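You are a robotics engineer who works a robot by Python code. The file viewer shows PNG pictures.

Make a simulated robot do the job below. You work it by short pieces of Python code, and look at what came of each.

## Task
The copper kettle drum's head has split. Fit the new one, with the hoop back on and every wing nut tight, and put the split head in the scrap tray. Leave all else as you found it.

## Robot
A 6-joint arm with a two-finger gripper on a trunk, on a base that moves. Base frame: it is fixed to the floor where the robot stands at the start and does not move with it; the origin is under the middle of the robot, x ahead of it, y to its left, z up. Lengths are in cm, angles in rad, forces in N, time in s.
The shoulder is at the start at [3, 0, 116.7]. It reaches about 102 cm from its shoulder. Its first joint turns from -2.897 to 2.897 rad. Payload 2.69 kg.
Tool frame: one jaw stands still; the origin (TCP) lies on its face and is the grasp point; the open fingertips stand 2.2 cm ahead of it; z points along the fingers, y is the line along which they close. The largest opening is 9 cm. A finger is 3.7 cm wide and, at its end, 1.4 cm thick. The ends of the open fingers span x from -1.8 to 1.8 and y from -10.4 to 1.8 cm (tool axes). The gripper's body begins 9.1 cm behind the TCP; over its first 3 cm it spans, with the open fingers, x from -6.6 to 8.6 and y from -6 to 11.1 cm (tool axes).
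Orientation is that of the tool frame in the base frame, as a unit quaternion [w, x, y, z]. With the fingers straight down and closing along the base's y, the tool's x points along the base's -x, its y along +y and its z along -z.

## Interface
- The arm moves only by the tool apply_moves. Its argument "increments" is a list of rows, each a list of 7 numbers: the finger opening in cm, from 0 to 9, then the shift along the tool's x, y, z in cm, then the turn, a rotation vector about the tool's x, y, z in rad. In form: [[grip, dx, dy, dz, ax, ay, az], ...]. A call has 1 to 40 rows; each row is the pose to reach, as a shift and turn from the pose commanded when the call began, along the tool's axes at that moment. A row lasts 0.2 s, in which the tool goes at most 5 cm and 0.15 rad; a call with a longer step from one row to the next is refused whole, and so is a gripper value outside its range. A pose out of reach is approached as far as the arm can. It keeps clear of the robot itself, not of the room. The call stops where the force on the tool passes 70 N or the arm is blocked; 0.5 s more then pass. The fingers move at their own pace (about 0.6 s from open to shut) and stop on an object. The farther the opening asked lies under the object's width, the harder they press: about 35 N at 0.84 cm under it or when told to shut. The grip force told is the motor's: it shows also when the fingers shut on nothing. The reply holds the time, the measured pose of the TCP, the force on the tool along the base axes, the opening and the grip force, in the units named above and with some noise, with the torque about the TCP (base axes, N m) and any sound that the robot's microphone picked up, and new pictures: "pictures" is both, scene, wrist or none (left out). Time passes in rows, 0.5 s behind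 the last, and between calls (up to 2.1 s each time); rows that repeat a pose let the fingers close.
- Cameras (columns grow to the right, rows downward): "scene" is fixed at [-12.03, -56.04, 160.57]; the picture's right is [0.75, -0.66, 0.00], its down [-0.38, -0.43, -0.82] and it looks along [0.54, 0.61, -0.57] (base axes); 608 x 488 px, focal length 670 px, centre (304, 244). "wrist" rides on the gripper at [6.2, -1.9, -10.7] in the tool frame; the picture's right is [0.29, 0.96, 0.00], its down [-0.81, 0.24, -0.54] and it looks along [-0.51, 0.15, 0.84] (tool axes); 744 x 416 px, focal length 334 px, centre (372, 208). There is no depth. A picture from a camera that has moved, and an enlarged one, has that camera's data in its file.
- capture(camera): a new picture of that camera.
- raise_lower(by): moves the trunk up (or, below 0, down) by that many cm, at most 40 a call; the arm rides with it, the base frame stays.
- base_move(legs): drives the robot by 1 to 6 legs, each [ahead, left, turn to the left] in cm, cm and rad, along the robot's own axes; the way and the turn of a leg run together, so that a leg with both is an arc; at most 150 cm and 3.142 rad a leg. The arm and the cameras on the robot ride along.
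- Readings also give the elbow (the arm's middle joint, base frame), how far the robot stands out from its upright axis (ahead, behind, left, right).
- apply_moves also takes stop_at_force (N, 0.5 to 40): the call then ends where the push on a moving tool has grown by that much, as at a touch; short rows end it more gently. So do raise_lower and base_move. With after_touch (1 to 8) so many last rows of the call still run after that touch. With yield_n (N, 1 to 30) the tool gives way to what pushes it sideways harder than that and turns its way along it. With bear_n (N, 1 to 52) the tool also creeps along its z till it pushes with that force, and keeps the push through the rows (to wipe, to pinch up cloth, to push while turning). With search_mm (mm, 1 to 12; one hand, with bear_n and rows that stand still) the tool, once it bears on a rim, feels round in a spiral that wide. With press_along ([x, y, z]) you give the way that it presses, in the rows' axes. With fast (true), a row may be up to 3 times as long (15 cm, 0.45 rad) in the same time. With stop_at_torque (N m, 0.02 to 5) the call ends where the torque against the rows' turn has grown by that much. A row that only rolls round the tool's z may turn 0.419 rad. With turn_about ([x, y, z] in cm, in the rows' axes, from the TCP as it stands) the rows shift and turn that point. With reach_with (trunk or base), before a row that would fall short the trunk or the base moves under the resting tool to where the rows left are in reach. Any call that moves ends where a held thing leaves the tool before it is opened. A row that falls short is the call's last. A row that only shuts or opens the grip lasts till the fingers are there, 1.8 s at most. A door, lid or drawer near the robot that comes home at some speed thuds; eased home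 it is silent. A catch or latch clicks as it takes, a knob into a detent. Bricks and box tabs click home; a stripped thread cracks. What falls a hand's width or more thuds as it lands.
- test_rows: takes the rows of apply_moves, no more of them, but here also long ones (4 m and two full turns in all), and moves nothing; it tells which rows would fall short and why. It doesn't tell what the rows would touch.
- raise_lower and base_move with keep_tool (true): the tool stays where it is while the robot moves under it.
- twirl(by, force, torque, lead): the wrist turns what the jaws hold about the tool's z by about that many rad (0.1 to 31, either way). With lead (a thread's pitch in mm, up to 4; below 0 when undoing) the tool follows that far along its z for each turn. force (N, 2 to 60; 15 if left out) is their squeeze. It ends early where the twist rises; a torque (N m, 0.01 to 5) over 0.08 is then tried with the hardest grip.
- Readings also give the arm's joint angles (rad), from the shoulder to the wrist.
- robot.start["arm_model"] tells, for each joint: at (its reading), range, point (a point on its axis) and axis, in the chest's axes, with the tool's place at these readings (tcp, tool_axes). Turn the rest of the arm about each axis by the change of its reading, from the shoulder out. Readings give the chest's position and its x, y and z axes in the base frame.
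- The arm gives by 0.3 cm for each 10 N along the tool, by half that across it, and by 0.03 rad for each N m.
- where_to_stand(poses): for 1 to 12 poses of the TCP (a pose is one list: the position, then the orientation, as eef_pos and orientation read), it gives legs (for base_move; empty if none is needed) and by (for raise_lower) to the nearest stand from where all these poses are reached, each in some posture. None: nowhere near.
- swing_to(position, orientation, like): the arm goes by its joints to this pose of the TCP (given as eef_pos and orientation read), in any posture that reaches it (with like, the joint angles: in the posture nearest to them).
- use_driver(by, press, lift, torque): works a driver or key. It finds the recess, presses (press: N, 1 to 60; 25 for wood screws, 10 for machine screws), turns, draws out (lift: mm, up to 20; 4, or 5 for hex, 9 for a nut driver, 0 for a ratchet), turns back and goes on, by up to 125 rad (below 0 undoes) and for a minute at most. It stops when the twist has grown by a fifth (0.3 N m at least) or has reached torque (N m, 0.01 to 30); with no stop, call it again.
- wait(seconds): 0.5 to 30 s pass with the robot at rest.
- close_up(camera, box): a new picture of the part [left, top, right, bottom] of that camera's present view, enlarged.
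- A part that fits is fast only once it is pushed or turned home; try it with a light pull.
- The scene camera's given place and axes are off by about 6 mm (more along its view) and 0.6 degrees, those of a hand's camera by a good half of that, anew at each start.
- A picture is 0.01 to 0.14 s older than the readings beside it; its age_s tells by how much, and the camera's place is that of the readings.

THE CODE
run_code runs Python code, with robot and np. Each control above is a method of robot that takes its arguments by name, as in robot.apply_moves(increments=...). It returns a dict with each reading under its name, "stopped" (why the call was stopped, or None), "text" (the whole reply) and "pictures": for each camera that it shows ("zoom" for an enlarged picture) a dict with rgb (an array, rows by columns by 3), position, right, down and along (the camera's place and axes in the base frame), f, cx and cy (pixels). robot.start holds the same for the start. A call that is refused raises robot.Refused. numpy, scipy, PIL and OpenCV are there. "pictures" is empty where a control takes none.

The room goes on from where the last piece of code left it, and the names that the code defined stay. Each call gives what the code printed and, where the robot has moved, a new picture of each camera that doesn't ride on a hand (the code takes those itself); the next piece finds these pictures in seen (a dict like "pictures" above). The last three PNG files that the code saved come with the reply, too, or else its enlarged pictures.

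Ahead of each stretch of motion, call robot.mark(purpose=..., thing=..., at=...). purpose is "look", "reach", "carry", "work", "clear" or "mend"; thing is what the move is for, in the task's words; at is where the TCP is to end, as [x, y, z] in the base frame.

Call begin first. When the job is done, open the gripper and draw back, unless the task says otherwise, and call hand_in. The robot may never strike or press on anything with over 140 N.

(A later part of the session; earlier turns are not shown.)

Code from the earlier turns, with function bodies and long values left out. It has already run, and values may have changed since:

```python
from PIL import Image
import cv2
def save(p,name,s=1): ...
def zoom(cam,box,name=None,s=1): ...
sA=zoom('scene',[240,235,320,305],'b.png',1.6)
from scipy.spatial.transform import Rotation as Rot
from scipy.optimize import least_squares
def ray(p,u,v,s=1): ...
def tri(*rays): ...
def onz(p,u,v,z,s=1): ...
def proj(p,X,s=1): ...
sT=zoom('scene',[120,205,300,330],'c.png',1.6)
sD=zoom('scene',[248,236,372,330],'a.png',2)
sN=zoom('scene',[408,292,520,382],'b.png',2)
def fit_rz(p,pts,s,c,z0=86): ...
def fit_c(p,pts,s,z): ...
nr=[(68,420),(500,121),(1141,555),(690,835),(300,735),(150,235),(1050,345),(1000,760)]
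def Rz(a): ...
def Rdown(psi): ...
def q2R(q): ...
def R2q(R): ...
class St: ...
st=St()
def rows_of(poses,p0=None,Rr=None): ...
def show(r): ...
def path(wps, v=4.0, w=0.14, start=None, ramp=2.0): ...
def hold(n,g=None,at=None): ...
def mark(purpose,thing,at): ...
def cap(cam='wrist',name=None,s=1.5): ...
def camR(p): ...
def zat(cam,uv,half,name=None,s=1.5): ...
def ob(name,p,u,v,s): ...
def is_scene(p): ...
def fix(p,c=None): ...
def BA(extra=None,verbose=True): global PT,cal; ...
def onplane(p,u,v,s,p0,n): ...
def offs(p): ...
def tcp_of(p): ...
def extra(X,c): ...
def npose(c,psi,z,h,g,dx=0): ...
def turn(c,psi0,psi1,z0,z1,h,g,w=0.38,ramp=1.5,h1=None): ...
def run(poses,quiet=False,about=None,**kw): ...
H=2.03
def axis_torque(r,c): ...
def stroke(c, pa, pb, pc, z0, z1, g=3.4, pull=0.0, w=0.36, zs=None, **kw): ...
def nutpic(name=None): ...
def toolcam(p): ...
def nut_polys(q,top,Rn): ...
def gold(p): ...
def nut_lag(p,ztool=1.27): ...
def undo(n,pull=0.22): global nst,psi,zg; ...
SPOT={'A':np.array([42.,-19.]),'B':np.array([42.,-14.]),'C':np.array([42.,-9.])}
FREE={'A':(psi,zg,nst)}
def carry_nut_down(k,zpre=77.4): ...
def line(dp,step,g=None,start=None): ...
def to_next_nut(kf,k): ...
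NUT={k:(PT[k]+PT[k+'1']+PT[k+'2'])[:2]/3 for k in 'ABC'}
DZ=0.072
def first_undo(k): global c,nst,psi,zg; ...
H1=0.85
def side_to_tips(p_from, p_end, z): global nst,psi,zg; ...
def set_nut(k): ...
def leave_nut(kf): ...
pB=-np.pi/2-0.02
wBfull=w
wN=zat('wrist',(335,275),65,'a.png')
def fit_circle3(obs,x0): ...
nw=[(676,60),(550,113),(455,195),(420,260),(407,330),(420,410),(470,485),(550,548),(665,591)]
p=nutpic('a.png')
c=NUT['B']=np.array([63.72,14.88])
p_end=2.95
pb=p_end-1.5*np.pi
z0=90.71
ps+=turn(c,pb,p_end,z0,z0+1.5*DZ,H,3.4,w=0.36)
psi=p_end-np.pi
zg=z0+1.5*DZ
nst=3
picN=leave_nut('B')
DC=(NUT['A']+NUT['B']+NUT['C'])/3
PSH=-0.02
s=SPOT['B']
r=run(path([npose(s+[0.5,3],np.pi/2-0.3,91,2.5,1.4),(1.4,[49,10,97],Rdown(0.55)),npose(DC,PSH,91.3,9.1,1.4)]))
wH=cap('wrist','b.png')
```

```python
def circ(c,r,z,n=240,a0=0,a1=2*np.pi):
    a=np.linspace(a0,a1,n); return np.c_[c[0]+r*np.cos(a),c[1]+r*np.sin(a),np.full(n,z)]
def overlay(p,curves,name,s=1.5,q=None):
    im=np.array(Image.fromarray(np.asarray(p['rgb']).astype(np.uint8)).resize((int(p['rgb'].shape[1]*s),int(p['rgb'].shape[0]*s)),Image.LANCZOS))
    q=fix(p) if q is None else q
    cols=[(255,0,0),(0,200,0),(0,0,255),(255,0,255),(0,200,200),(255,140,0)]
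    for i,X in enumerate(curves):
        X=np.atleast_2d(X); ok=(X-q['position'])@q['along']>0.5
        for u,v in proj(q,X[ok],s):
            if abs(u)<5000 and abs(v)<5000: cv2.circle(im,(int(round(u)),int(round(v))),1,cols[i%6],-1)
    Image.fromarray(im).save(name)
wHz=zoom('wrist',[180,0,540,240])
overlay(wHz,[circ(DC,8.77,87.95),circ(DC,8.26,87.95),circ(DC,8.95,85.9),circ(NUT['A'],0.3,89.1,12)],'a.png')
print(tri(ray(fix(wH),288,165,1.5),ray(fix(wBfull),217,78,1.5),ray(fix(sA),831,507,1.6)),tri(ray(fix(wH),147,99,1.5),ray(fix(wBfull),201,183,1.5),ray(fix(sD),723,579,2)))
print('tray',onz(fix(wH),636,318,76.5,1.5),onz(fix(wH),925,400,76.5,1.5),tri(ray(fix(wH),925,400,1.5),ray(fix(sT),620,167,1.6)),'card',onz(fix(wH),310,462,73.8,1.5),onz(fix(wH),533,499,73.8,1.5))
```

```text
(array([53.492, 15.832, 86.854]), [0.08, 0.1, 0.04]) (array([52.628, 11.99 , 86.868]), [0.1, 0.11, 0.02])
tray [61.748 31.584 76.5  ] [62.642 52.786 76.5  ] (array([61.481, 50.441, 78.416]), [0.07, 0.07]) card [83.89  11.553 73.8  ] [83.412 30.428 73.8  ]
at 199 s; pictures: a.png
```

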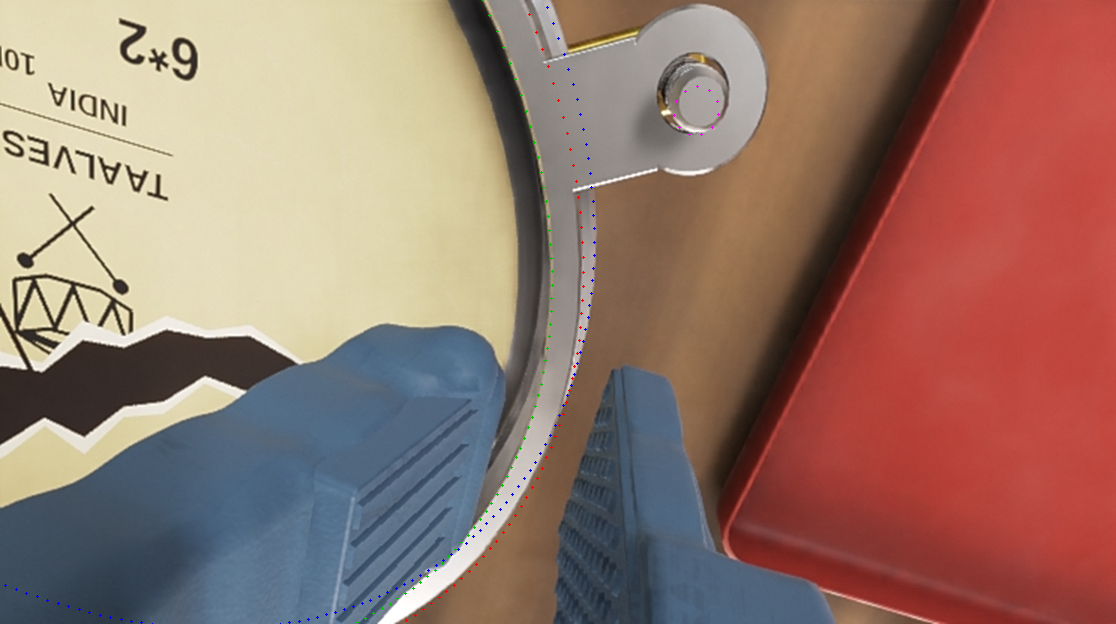

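```python
r=run(path([npose(DC,PSH,88.8,9.0,1.4)],v=0.5,ramp=1)+line([0,0,-0.7],0.14,start=npose(DC,PSH,88.8,9.0,1.4)),stop_at_force=3)
p=nutpic('a.png'); print(tcp_of(p)[0])
sH1=zoom('scene',[248,226,372,326],'b.png',2)
```

```text
t 202.2 pos [53.08, 23.9, 88.11] dpos [-0.159 -0.19  -0.185] drot [ 0.    -0.001  0.   ] 
   F [-1.0, -0.6, 1.5] T [-0.07, 0.04, 0.01] open 1.44 ff 0.0 q [-0.449, 0.805, 0.0, 1.778, -0.005, 0.552, 0.473] STOP: stopped in row 12: the force on the tool changed by as much as was asked; the commanded pose now lies on the row's line, as far along as the tool got
    {"joints allow a turn about the tool's z of": [2.443, -3.491], 'stopped in row 12': "the force on the tool changed by as much as was asked; the commanded pose now lies on the row's line, as far along as the tool got"}
[53.239 24.09  88.295]
at 202 s; pictures: scene, a.png, b.png
```

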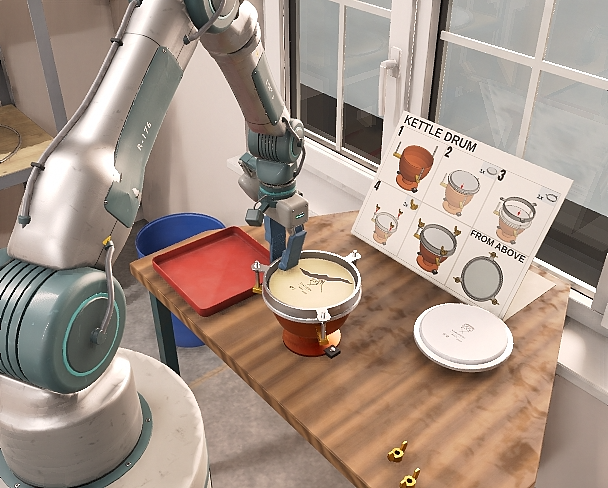

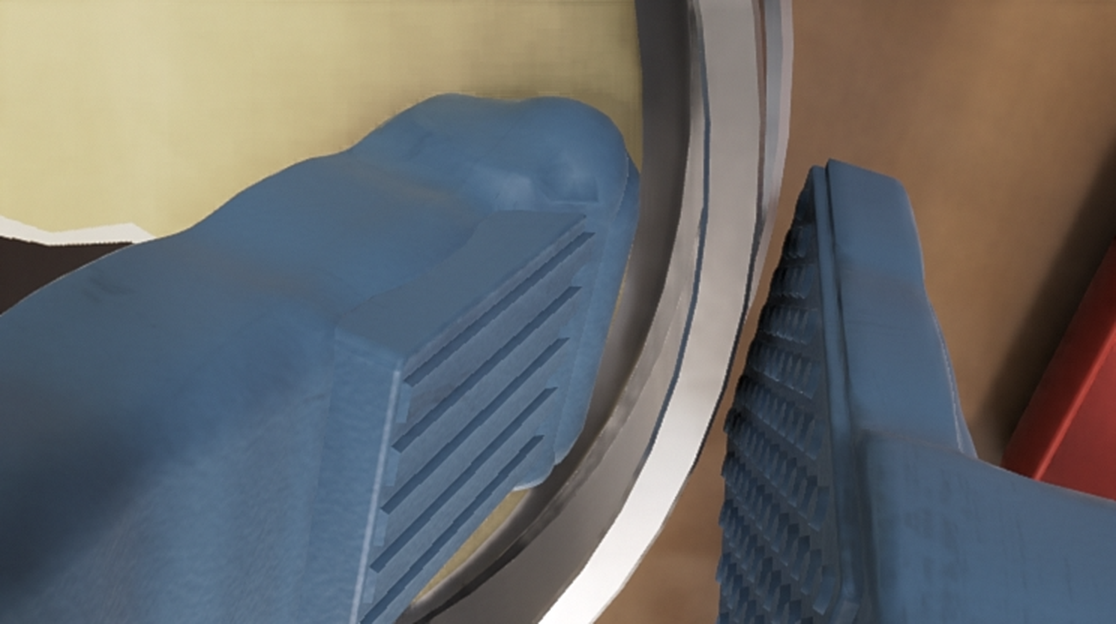

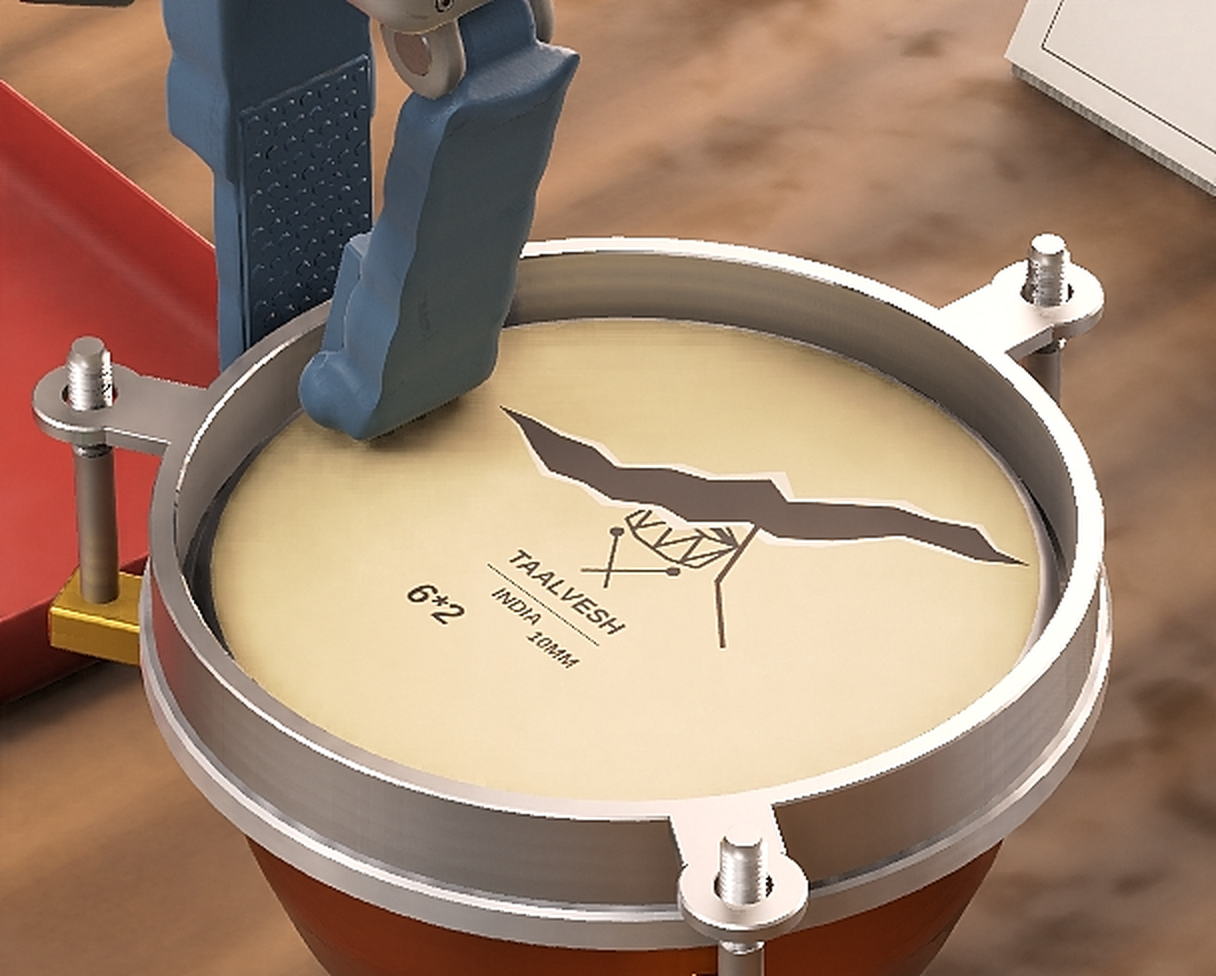

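```python
_,st.p,st.R=npose(DC,PSH,88.28,9.0,0)
r=run([npose(DC,PSH,88.26,8.72,1.4),npose(DC,PSH,88.12,8.66,0),npose(DC,PSH,88.08,8.66,0),npose(DC,PSH,88.08,8.66,0)])
p=nutpic('a.png'); print(tcp_of(p)[0],st.p)
sH2=zoom('scene',[248,226,372,326],'b.png',2); wH2=cap()
```

```text
t 203.0 pos [53.13, 23.67, 88.24] dpos [-0.155 -0.026  0.16 ] drot [ 0.002 -0.002  0.002] 
   F [-0.1, 1.0, 2.9] T [0.24, 0.03, 0.0] open 0.56 ff 34.8 q [-0.442, 0.805, 0.0, 1.782, 0.005, 0.548, 0.456] STOP: None
    {"joints allow a turn about the tool's z of": [2.443, -3.491]}
[53.187 23.887 88.191] [53.285 23.696 88.08 ]
at 203 s; pictures: scene, a.png, b.png
```

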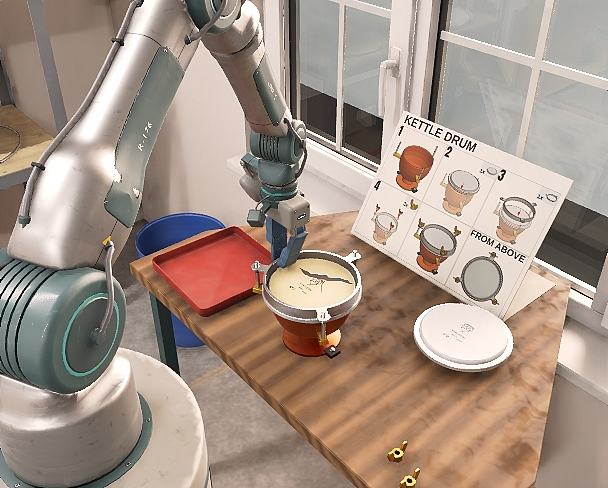

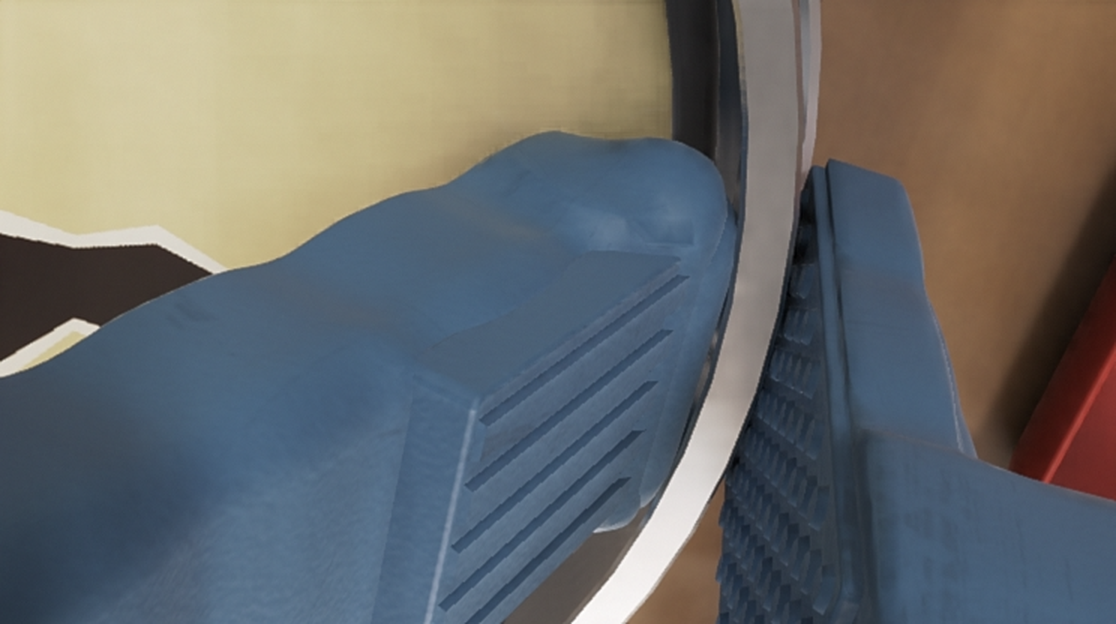

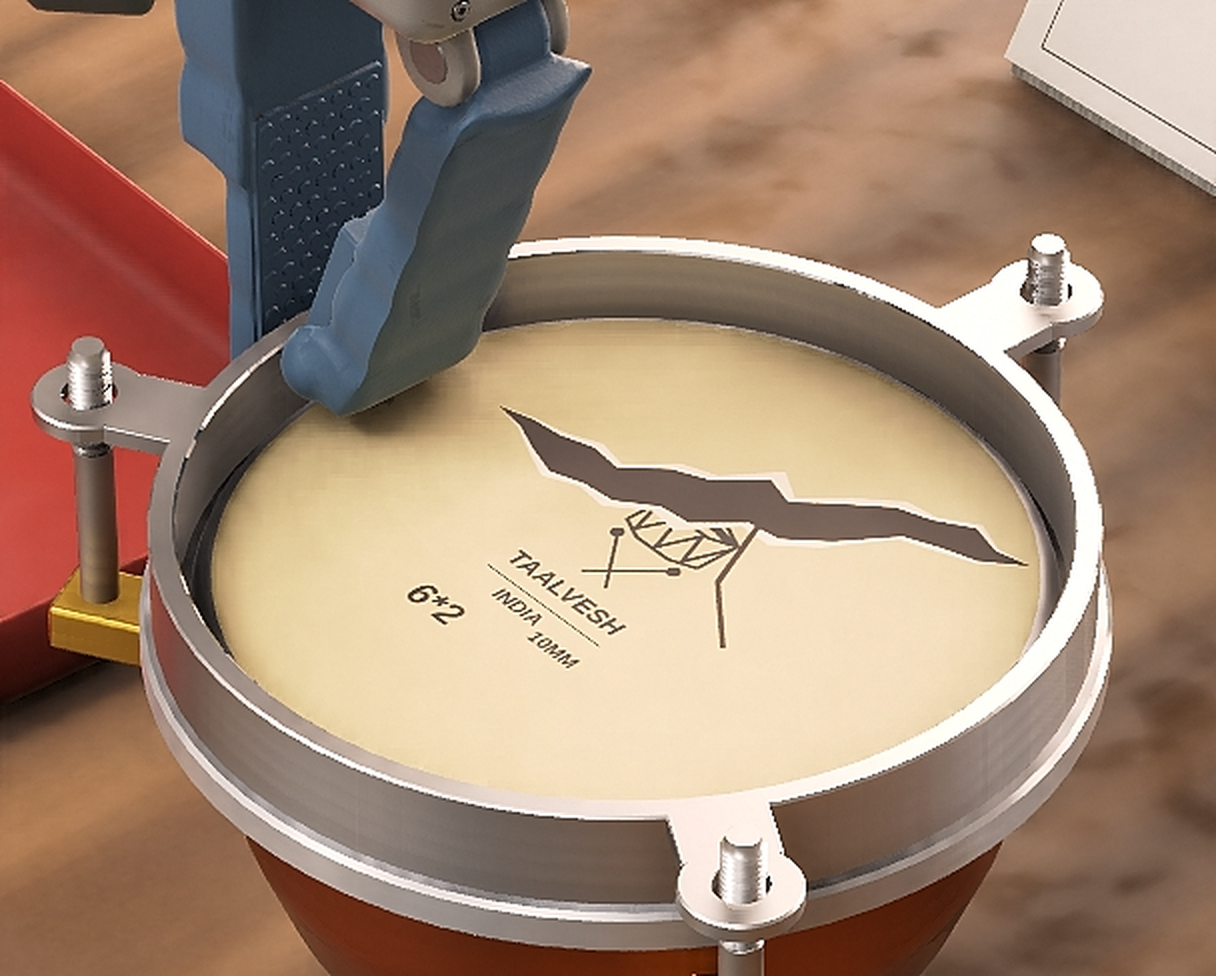

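```python
HC=np.array([72.4,26.3]); PSH2=PSH-np.radians(40)
mark('carry','hoop',npose(HC,PSH2,76.1,8.7,0)[1])
r=run(path([npose(DC,PSH,91.0,8.72,0)],v=0.45,ramp=1.5),stop_at_force=14)
p=nutpic('a.png'); print(tcp_of(p)[0],st.p)
sH3=zoom('scene',[248,226,372,326],'b.png',2); wH3=cap('wrist','c.png'); wH3z=zoom('wrist',[180,0,540,240])
```

```text
t 205.2 pos [53.13, 23.81, 90.88] dpos [-0.156  0.054 -0.12 ] drot [-0.    -0.002  0.   ] 
   F [0.1, -0.9, -3.8] T [0.35, -0.01, 0.01] open 0.56 ff 34.7 q [-0.443, 0.75, 0.0, 1.789, 0.0, 0.595, 0.464] STOP: None
    {"joints allow a turn about the tool's z of": [2.443, -3.491]}
[53.223 23.843 90.977] [53.286 23.756 91.   ]
at 205 s; pictures: scene, a.png, b.png, c.png
```

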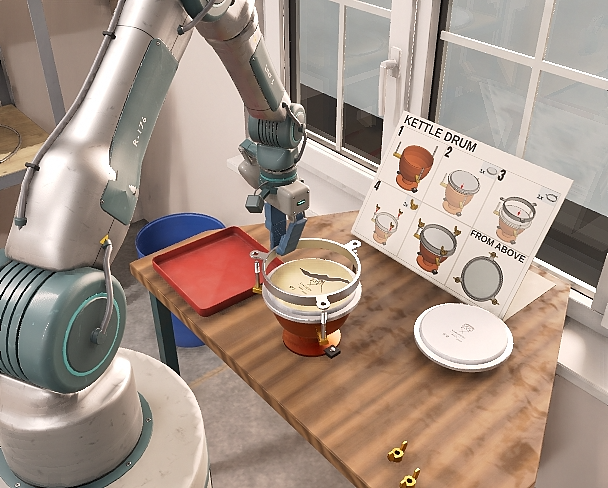

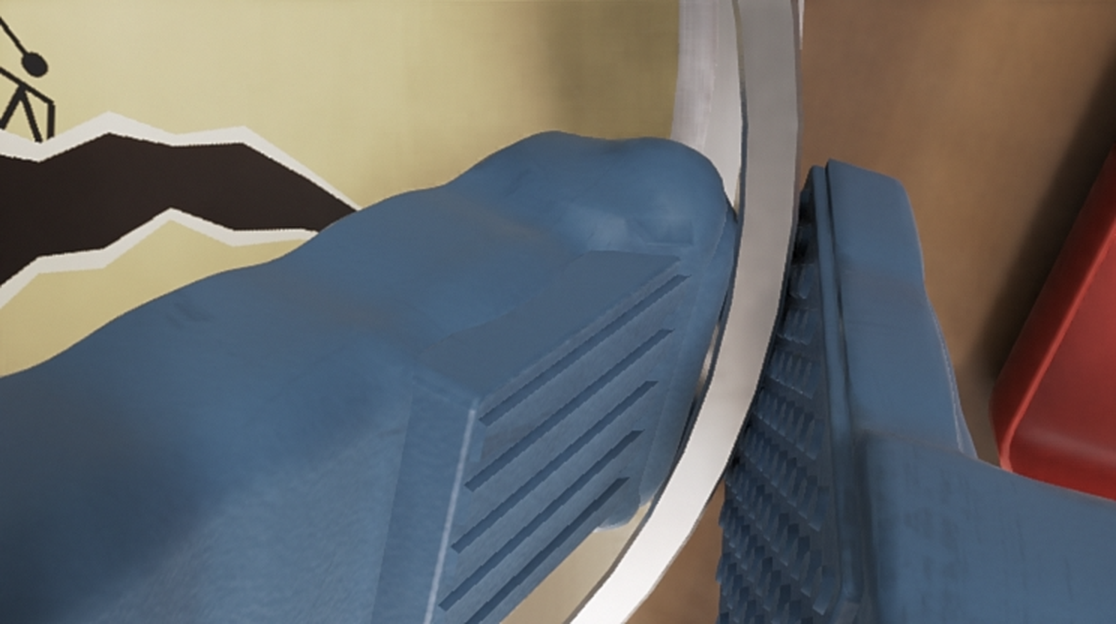

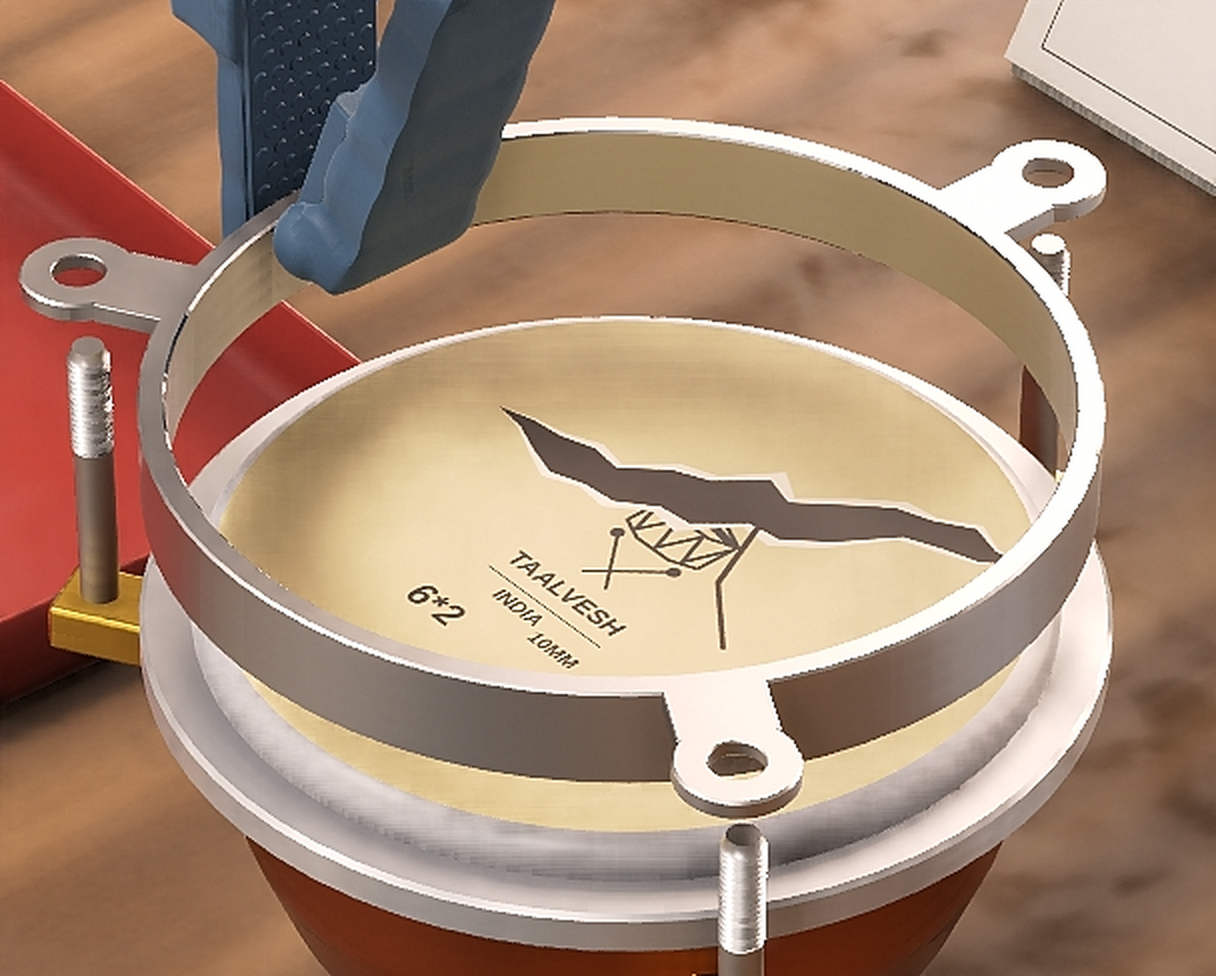

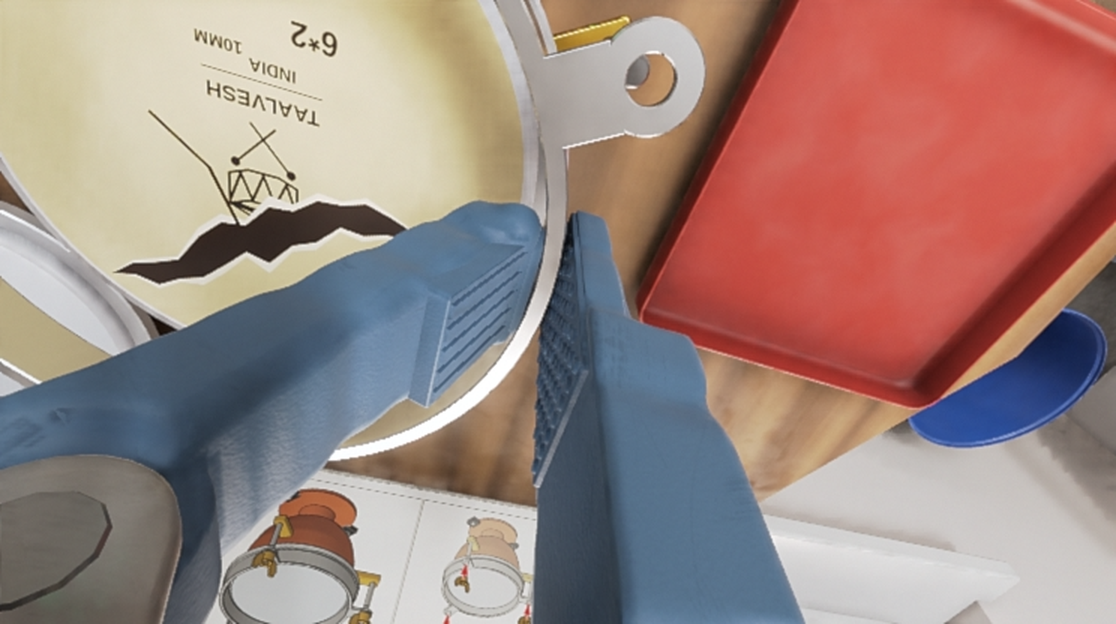

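```python
HC=np.array([72.6,26.0]); PSH2=PSH+np.radians(60)
mark('carry','hoop',npose(HC,PSH2,76.1,8.72,0)[1])
ps=path([npose(DC+[1,0.7],PSH+0.05,94.6,8.72,0),npose(HC-[0.8,0.4],PSH2-0.05,93.6,8.72,0),npose(HC,PSH2,89,8.72,0),npose(HC,PSH2,79.5,8.72,0)],v=2.5,w=0.11,ramp=3)
print(len(ps),robot.test_rows(increments=rows_of(ps))['text'])
r=run(ps)
w=cap('wrist','a.png'); zoom('scene',[260,170,420,300],'b.png',1.8)
```

```text
20 every row is in reach
t 209.7 pos [64.97, 30.51, 79.44] dpos [-0.167 -0.    -0.06 ] drot [0.001 0.003 0.001] 
   F [-0.5, 0.0, -2.6] T [0.16, 0.31, 0.05] open 0.56 ff 34.4 q [-0.457, 1.211, 0.0, 1.145, 0.002, 0.784, -0.576] STOP: None
    {"joints allow a turn about the tool's z of": [3.491, -2.443]}
at 210 s; pictures: scene, a.png, b.png
```

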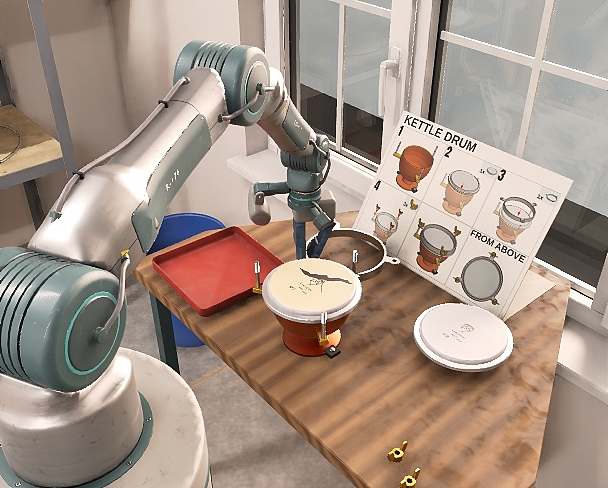

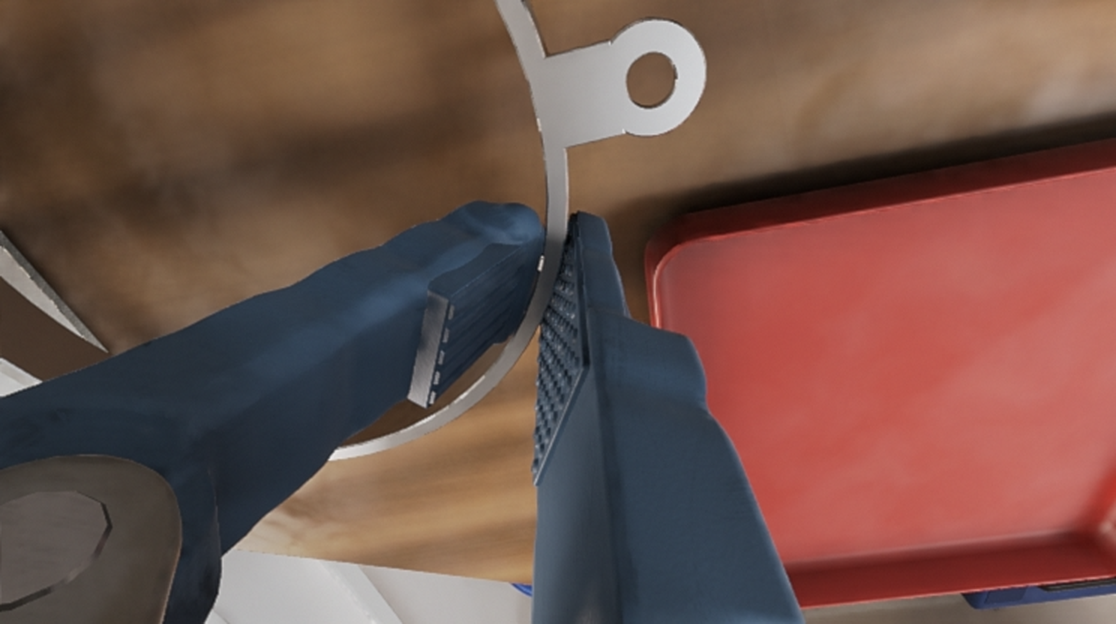

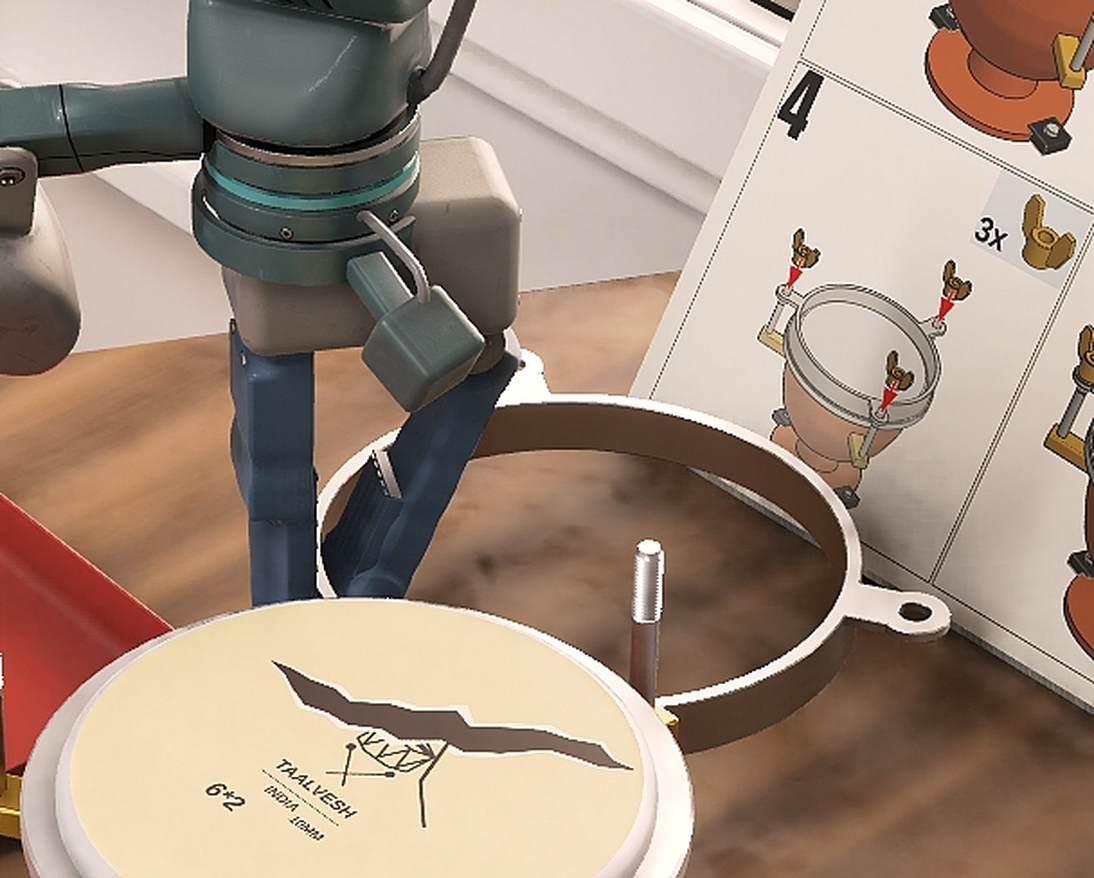

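```python
wT=w
ps=line([0,0,-2.5],0.5); ps+=line([0,0,-1.3],0.16,start=ps[-1])
r=run(ps,stop_at_force=6); print(st.p)
wH4=cap('wrist','a.png'); sH4=zoom('scene',[260,170,420,300],'b.png',1.8)
```

```text
t 212.9 pos [64.99, 30.67, 76.25] dpos [-0.087 -0.009  0.021] drot [-0.002  0.002  0.   ] 
   F [0.6, 1.0, -3.8] T [0.15, 0.2, 0.0] open 0.56 ff 34.5 q [-0.459, 1.276, 0.0, 1.101, 0.0, 0.759, -0.569] STOP: stopped in row 13: the force on the tool changed by as much as was asked; the commanded pose now lies on the row's line, as far along as the tool got
    {"joints allow a turn about the tool's z of": [3.491, -2.443], 'stopped in row 13': "the force on the tool changed by as much as was asked; the commanded pose now lies on the row's line, as far along as the tool got"}
[65.077 30.679 76.229]
at 213 s; pictures: scene, a.png, b.png
```

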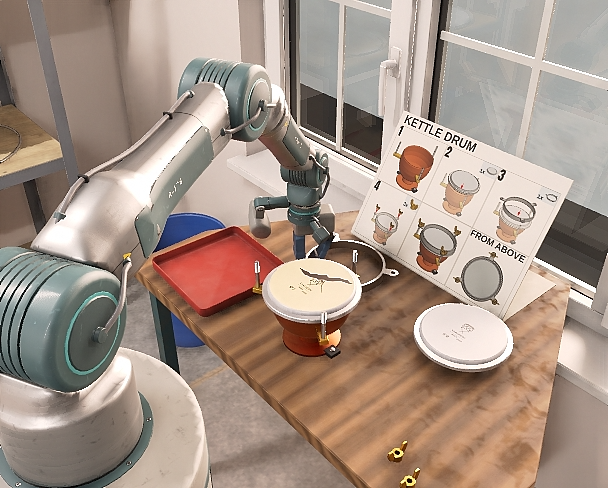

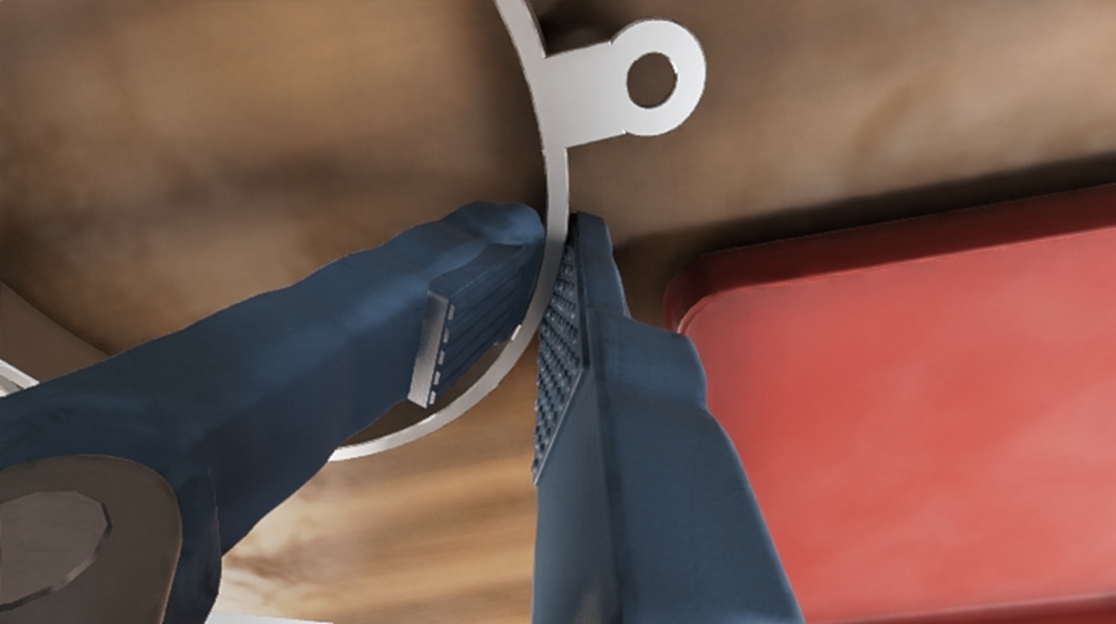

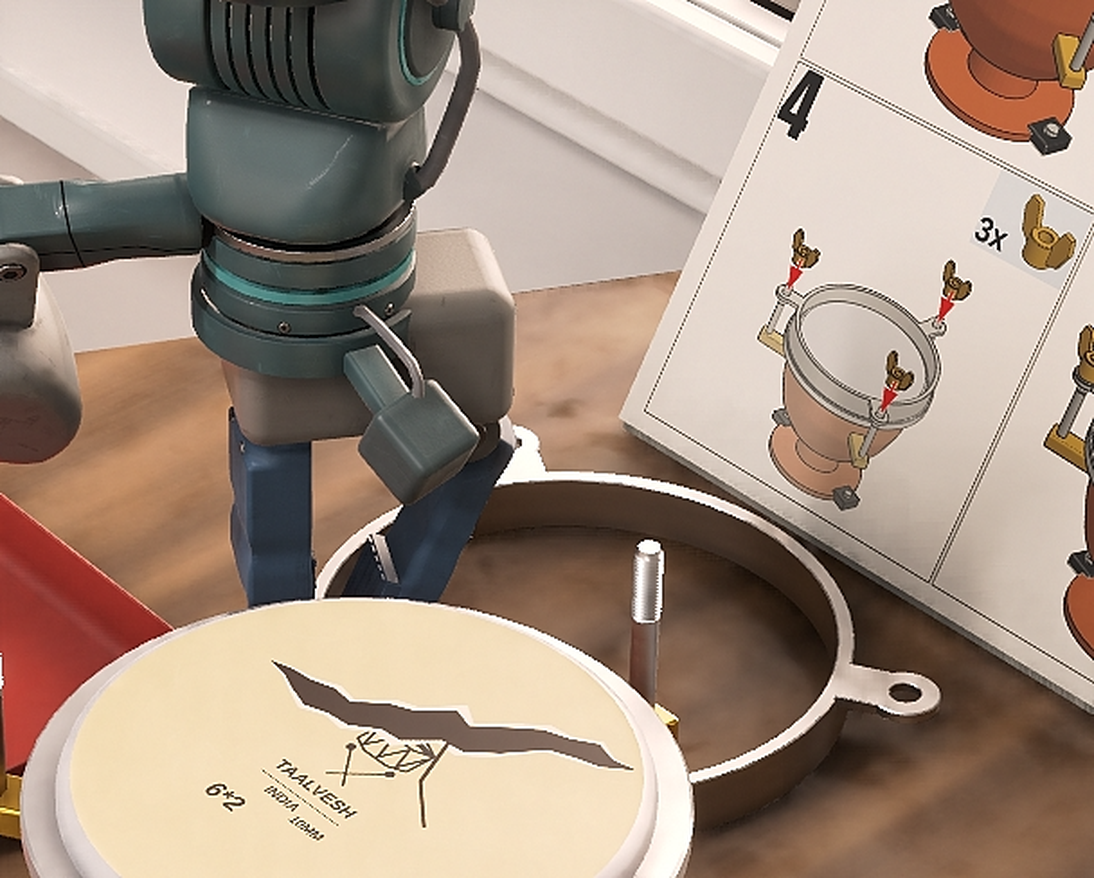

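```python
_,st.p,st.R=npose(HC,PSH2,76.23,8.72,0)
AM=robot.start['arm_model']; q0=np.array(AM['at']); JR=np.array(AM['range']); JI=[0,1,3,4,5,6]
def FK(q):
    T=np.eye(3); t=np.zeros(3); pts=[]
    for i in JI:
        ax=np.array(AM['axis'][i]); pt=np.array(AM['point'][i]); pts.append(T@pt+t)
        Ri=Rot.from_rotvec(ax/np.linalg.norm(ax)*(q[i]-q0[i])).as_matrix()
        t=t+T@(pt-Ri@pt); T=T@Ri
    cp=np.array(st.last['chest position']); cR=np.array(st.last['chest axes']).T
    return cp+cR@(T@np.array(AM['tcp'])+t),cR@T@np.array(AM['tool_axes']).T,[cp+cR@x for x in pts]
def IK(p,R,q):
    q=np.array(q,float)
    def f(x):
        qq=q.copy(); qq[JI]=x; a,b,_=FK(qq)
        return np.r_[(a-p)/20,Rot.from_matrix(b@R.T).as_rotvec(),0.003*(x-q[JI])]
    r=least_squares(f,q[JI]); qq=q.copy(); qq[JI]=r.x; return qq,np.abs(r.fun[:6]).max()
def sim(ps,q=None,every=1,pr=True):
    q=np.array(st.last['joint angles']) if q is None else q
    for i,(g,p,R) in enumerate(ps):
        q,e=IK(p,R,q)
        if pr and (i%every==0 or i==len(ps)-1): print(i,p,q[JI],round(e,3),'LIM' if ((q<JR[:,0]-1e-6)|(q>JR[:,1]+1e-6)).any() else '')
    return q
print(FK(np.array(st.last['joint angles']))[0],st.p)
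def Rh(phi,pitch=0,roll=0):
    # pointing phi (deg), nose down by pitch, right side down by roll; fixed finger on top
    R=Rz(np.radians(phi))@np.array([[0,0,1],[1,0,0],[0,1,0.]])
    return R@Rot.from_rotvec([np.radians(pitch),0,0]).as_matrix()@Rz(np.radians(roll))
print(Rh(0,20,10))
def hpose(c,z,phi,lat,fwd=0.6,g=0,pitch=0,roll=0):
    # c,z: centre of the ring's top plane; it lies at tool (-lat,0,fwd)
    R=Rh(phi,pitch,roll); return (g,np.array([c[0],c[1],z])-R@np.array([-lat,0,fwd]),R)
rt=[(141,640),(250,808),(400,885),(600,920),(900,878),(1112,630),(1050,770),(220,446),(300,385)]
print('old ring',fit_c(fix(sH3),rt,2,85.95),fit_rz(fix(sH3),rt,2,DC))
print('collar foot',fit_rz(fix(sH3),[(197,660),(300,795),(450,857),(620,881),(850,851),(1000,765),(1060,640)],2,DC))
print('studs',[onz(fix(sH3),u,v,89.1,2) for u,v in [(88,345),(1048,243),(742,833)]])
up=npose(HC,PSH2,80,9.0,1.6)
pre=hpose(DC,86.7,60,12.0,g=2.4)
ps=path([(1.6,[62,30,95],Rdown(PSH2-0.25)),(2.4,[52,27,100],Rh(110,55)),(2.4,[43,22,94],Rh(68,10)),pre],start=up)
qq=sim(ps,every=2)
print(robot.test_rows(increments=rows_of([up]+ps))['text'])
qt=sim(path([hpose([51.6,42.6],78.5,75,9.7,pitch=18,roll=17)],start=pre),qq,every=3)
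qn=sim(path([hpose([72.2,-5.2],77.5,70,9.7,pitch=20)],start=pre),qq,every=3)
```

```text
[64.931 30.434 76.565] [65.137 30.51  76.23 ]
[[ 0.059  0.337  0.94 ]
 [ 0.985 -0.174  0.   ]
 [ 0.163  0.925 -0.342]]
old ring (array([53.053, 15.029,  9.006]), np.float64(0.16264426135491128)) (array([ 9.02 , 85.926]), np.float64(0.1455514295629623))
collar foot (array([ 8.037, 85.903]), np.float64(0.0888081006990209))
studs [array([47.953, 24.326, 89.1  ]), array([63.674, 14.901, 89.1  ]), array([47.534,  5.993, 89.1  ])]
0 [64.837 30.651 80.99 ] [-0.463  1.192  1.147 -0.001  0.8   -0.551] 0.0 
2 [64.055 30.503 87.882] [-0.466  1.053  1.234 -0.001  0.852 -0.455] 0.0 
4 [62.037 30.009 94.944] [-0.473  0.897  1.342 -0.001  0.9   -0.305] 0.0 
6 [58.769 29.153 97.765] [-0.4    0.798  1.475  0.288  0.906 -0.406] 0.0 
8 [54.476 27.881 99.589] [-0.32   0.705  1.664  0.591  0.905 -0.546] 0.0 
10 [51.074 26.621 99.957] [-0.235  0.654  1.856  0.92   0.9   -0.757] 0.0 
12 [48.142 25.385 99.254] [-0.155  0.637  2.083  1.337  0.906 -1.117] 0.0 
14 [45.526 24.092 97.731] [-0.083  0.707  2.265  1.698  1.061 -1.463] 0.0 
16 [43.597 22.727 95.441] [-0.028  0.878  2.372  1.925  1.333 -1.715] 0.0 
18 [42.607 21.198 90.603] [-0.001  1.175  2.345  2.031  1.664 -1.914] 0.0 
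20 [42.42  20.518 86.7  ] [ 0.     1.344  2.258  2.047  1.796 -1.979] 0.0 
every row is in reach
0 [42.43  21.403 86.51 ] [-0.029  1.34   2.257  2.074  1.791 -1.96 ] 0.0 
3 [42.548 31.137 84.421] [-0.318  1.284  2.2    2.321  1.662 -1.708] 0.0 
6 [42.676 41.756 82.142] [-0.551  1.239  2.046  2.449  1.407 -1.42 ] 0.0 
8 [42.719 45.296 81.383] [-0.61   1.235  1.974  2.456  1.309 -1.321] 0.0 
0 [42.988 19.881 86.45 ] [ 0.025  1.338  2.244  2.027  1.767 -1.967] 0.0 
3 [49.244 12.875 83.702] [ 0.227  1.296  2.052  1.829  1.507 -1.78 ] 0.0 
6 [56.068  5.231 80.703] [ 0.35   1.31   1.77   1.615  1.336 -1.517] 0.0 
9 [62.323 -1.775 77.955] [ 0.417  1.388  1.434  1.402  1.27  -1.239] 0.0 
10 [62.892 -2.412 77.705] [ 0.422  1.398  1.398  1.382  1.268 -1.212] 0.0
at 213 s; pictures: scene
```

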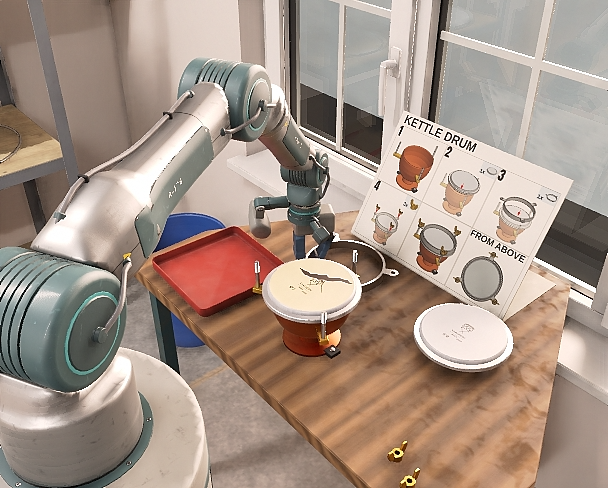

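```python
mark('clear','hoop',up[1])
r=run([npose(HC,PSH2,76.17,8.72,1.6)]*2+[npose(HC,PSH2,76.25,8.95,1.6),npose(HC,PSH2,77.6,9.0,1.6),up])
wH5=cap('wrist','a.png')
mark('reach','split head',hpose(DC,85.95,60,9.75)[1])
r=run(path([(2.4,[62,30,95],Rdown(PSH2-0.25)),(2.4,[52,27,100],Rh(110,55)),(2.4,[43,22,94],Rh(68,10)),pre],w=0.125,ramp=2.5))
print(r['trunk travel left (down, up)'])
wO=cap('wrist'); t,R=tcp_of(wO); print(t-st.p)
overlay(wO,[circ(DC,9.02,85.93),circ(DC,9.02,85.15),circ(DC,8.04,85.93),circ(DC,7.6,86.87)],'b.png')
sO=zoom('scene',[200,215,380,365],'c.png',1.8)
```

```text
t 214.9 pos [64.64, 30.94, 79.95] dpos [-0.257  0.285 -0.05 ] drot [-0.001  0.002  0.001] 
   F [0.3, -0.8, -0.5] T [0.02, 0.01, 0.0] open 1.62 ff 0.0 q [-0.463, 1.201, 0.0, 1.154, 0.0, 0.784, -0.564] STOP: None
    {"joints allow a turn about the tool's z of": [3.491, -2.443]}
t 220.4 pos [42.17, 20.41, 86.71] dpos [-0.25  -0.108  0.01 ] drot [-0.002 -0.001  0.002] 
   F [-0.3, -0.1, -0.2] T [0.01, -0.04, 0.01] open 2.4 ff 0.0 q [0.009, 1.342, 0.0, 2.265, 2.039, 1.794, -1.988] STOP: None
    {"joints allow a turn about the tool's z of": [4.887, -0.873]}
[-23.6, 30.4]
[-0.071 -0.141 -0.002]
at 220 s; pictures: scene, a.png, b.png, c.png
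```

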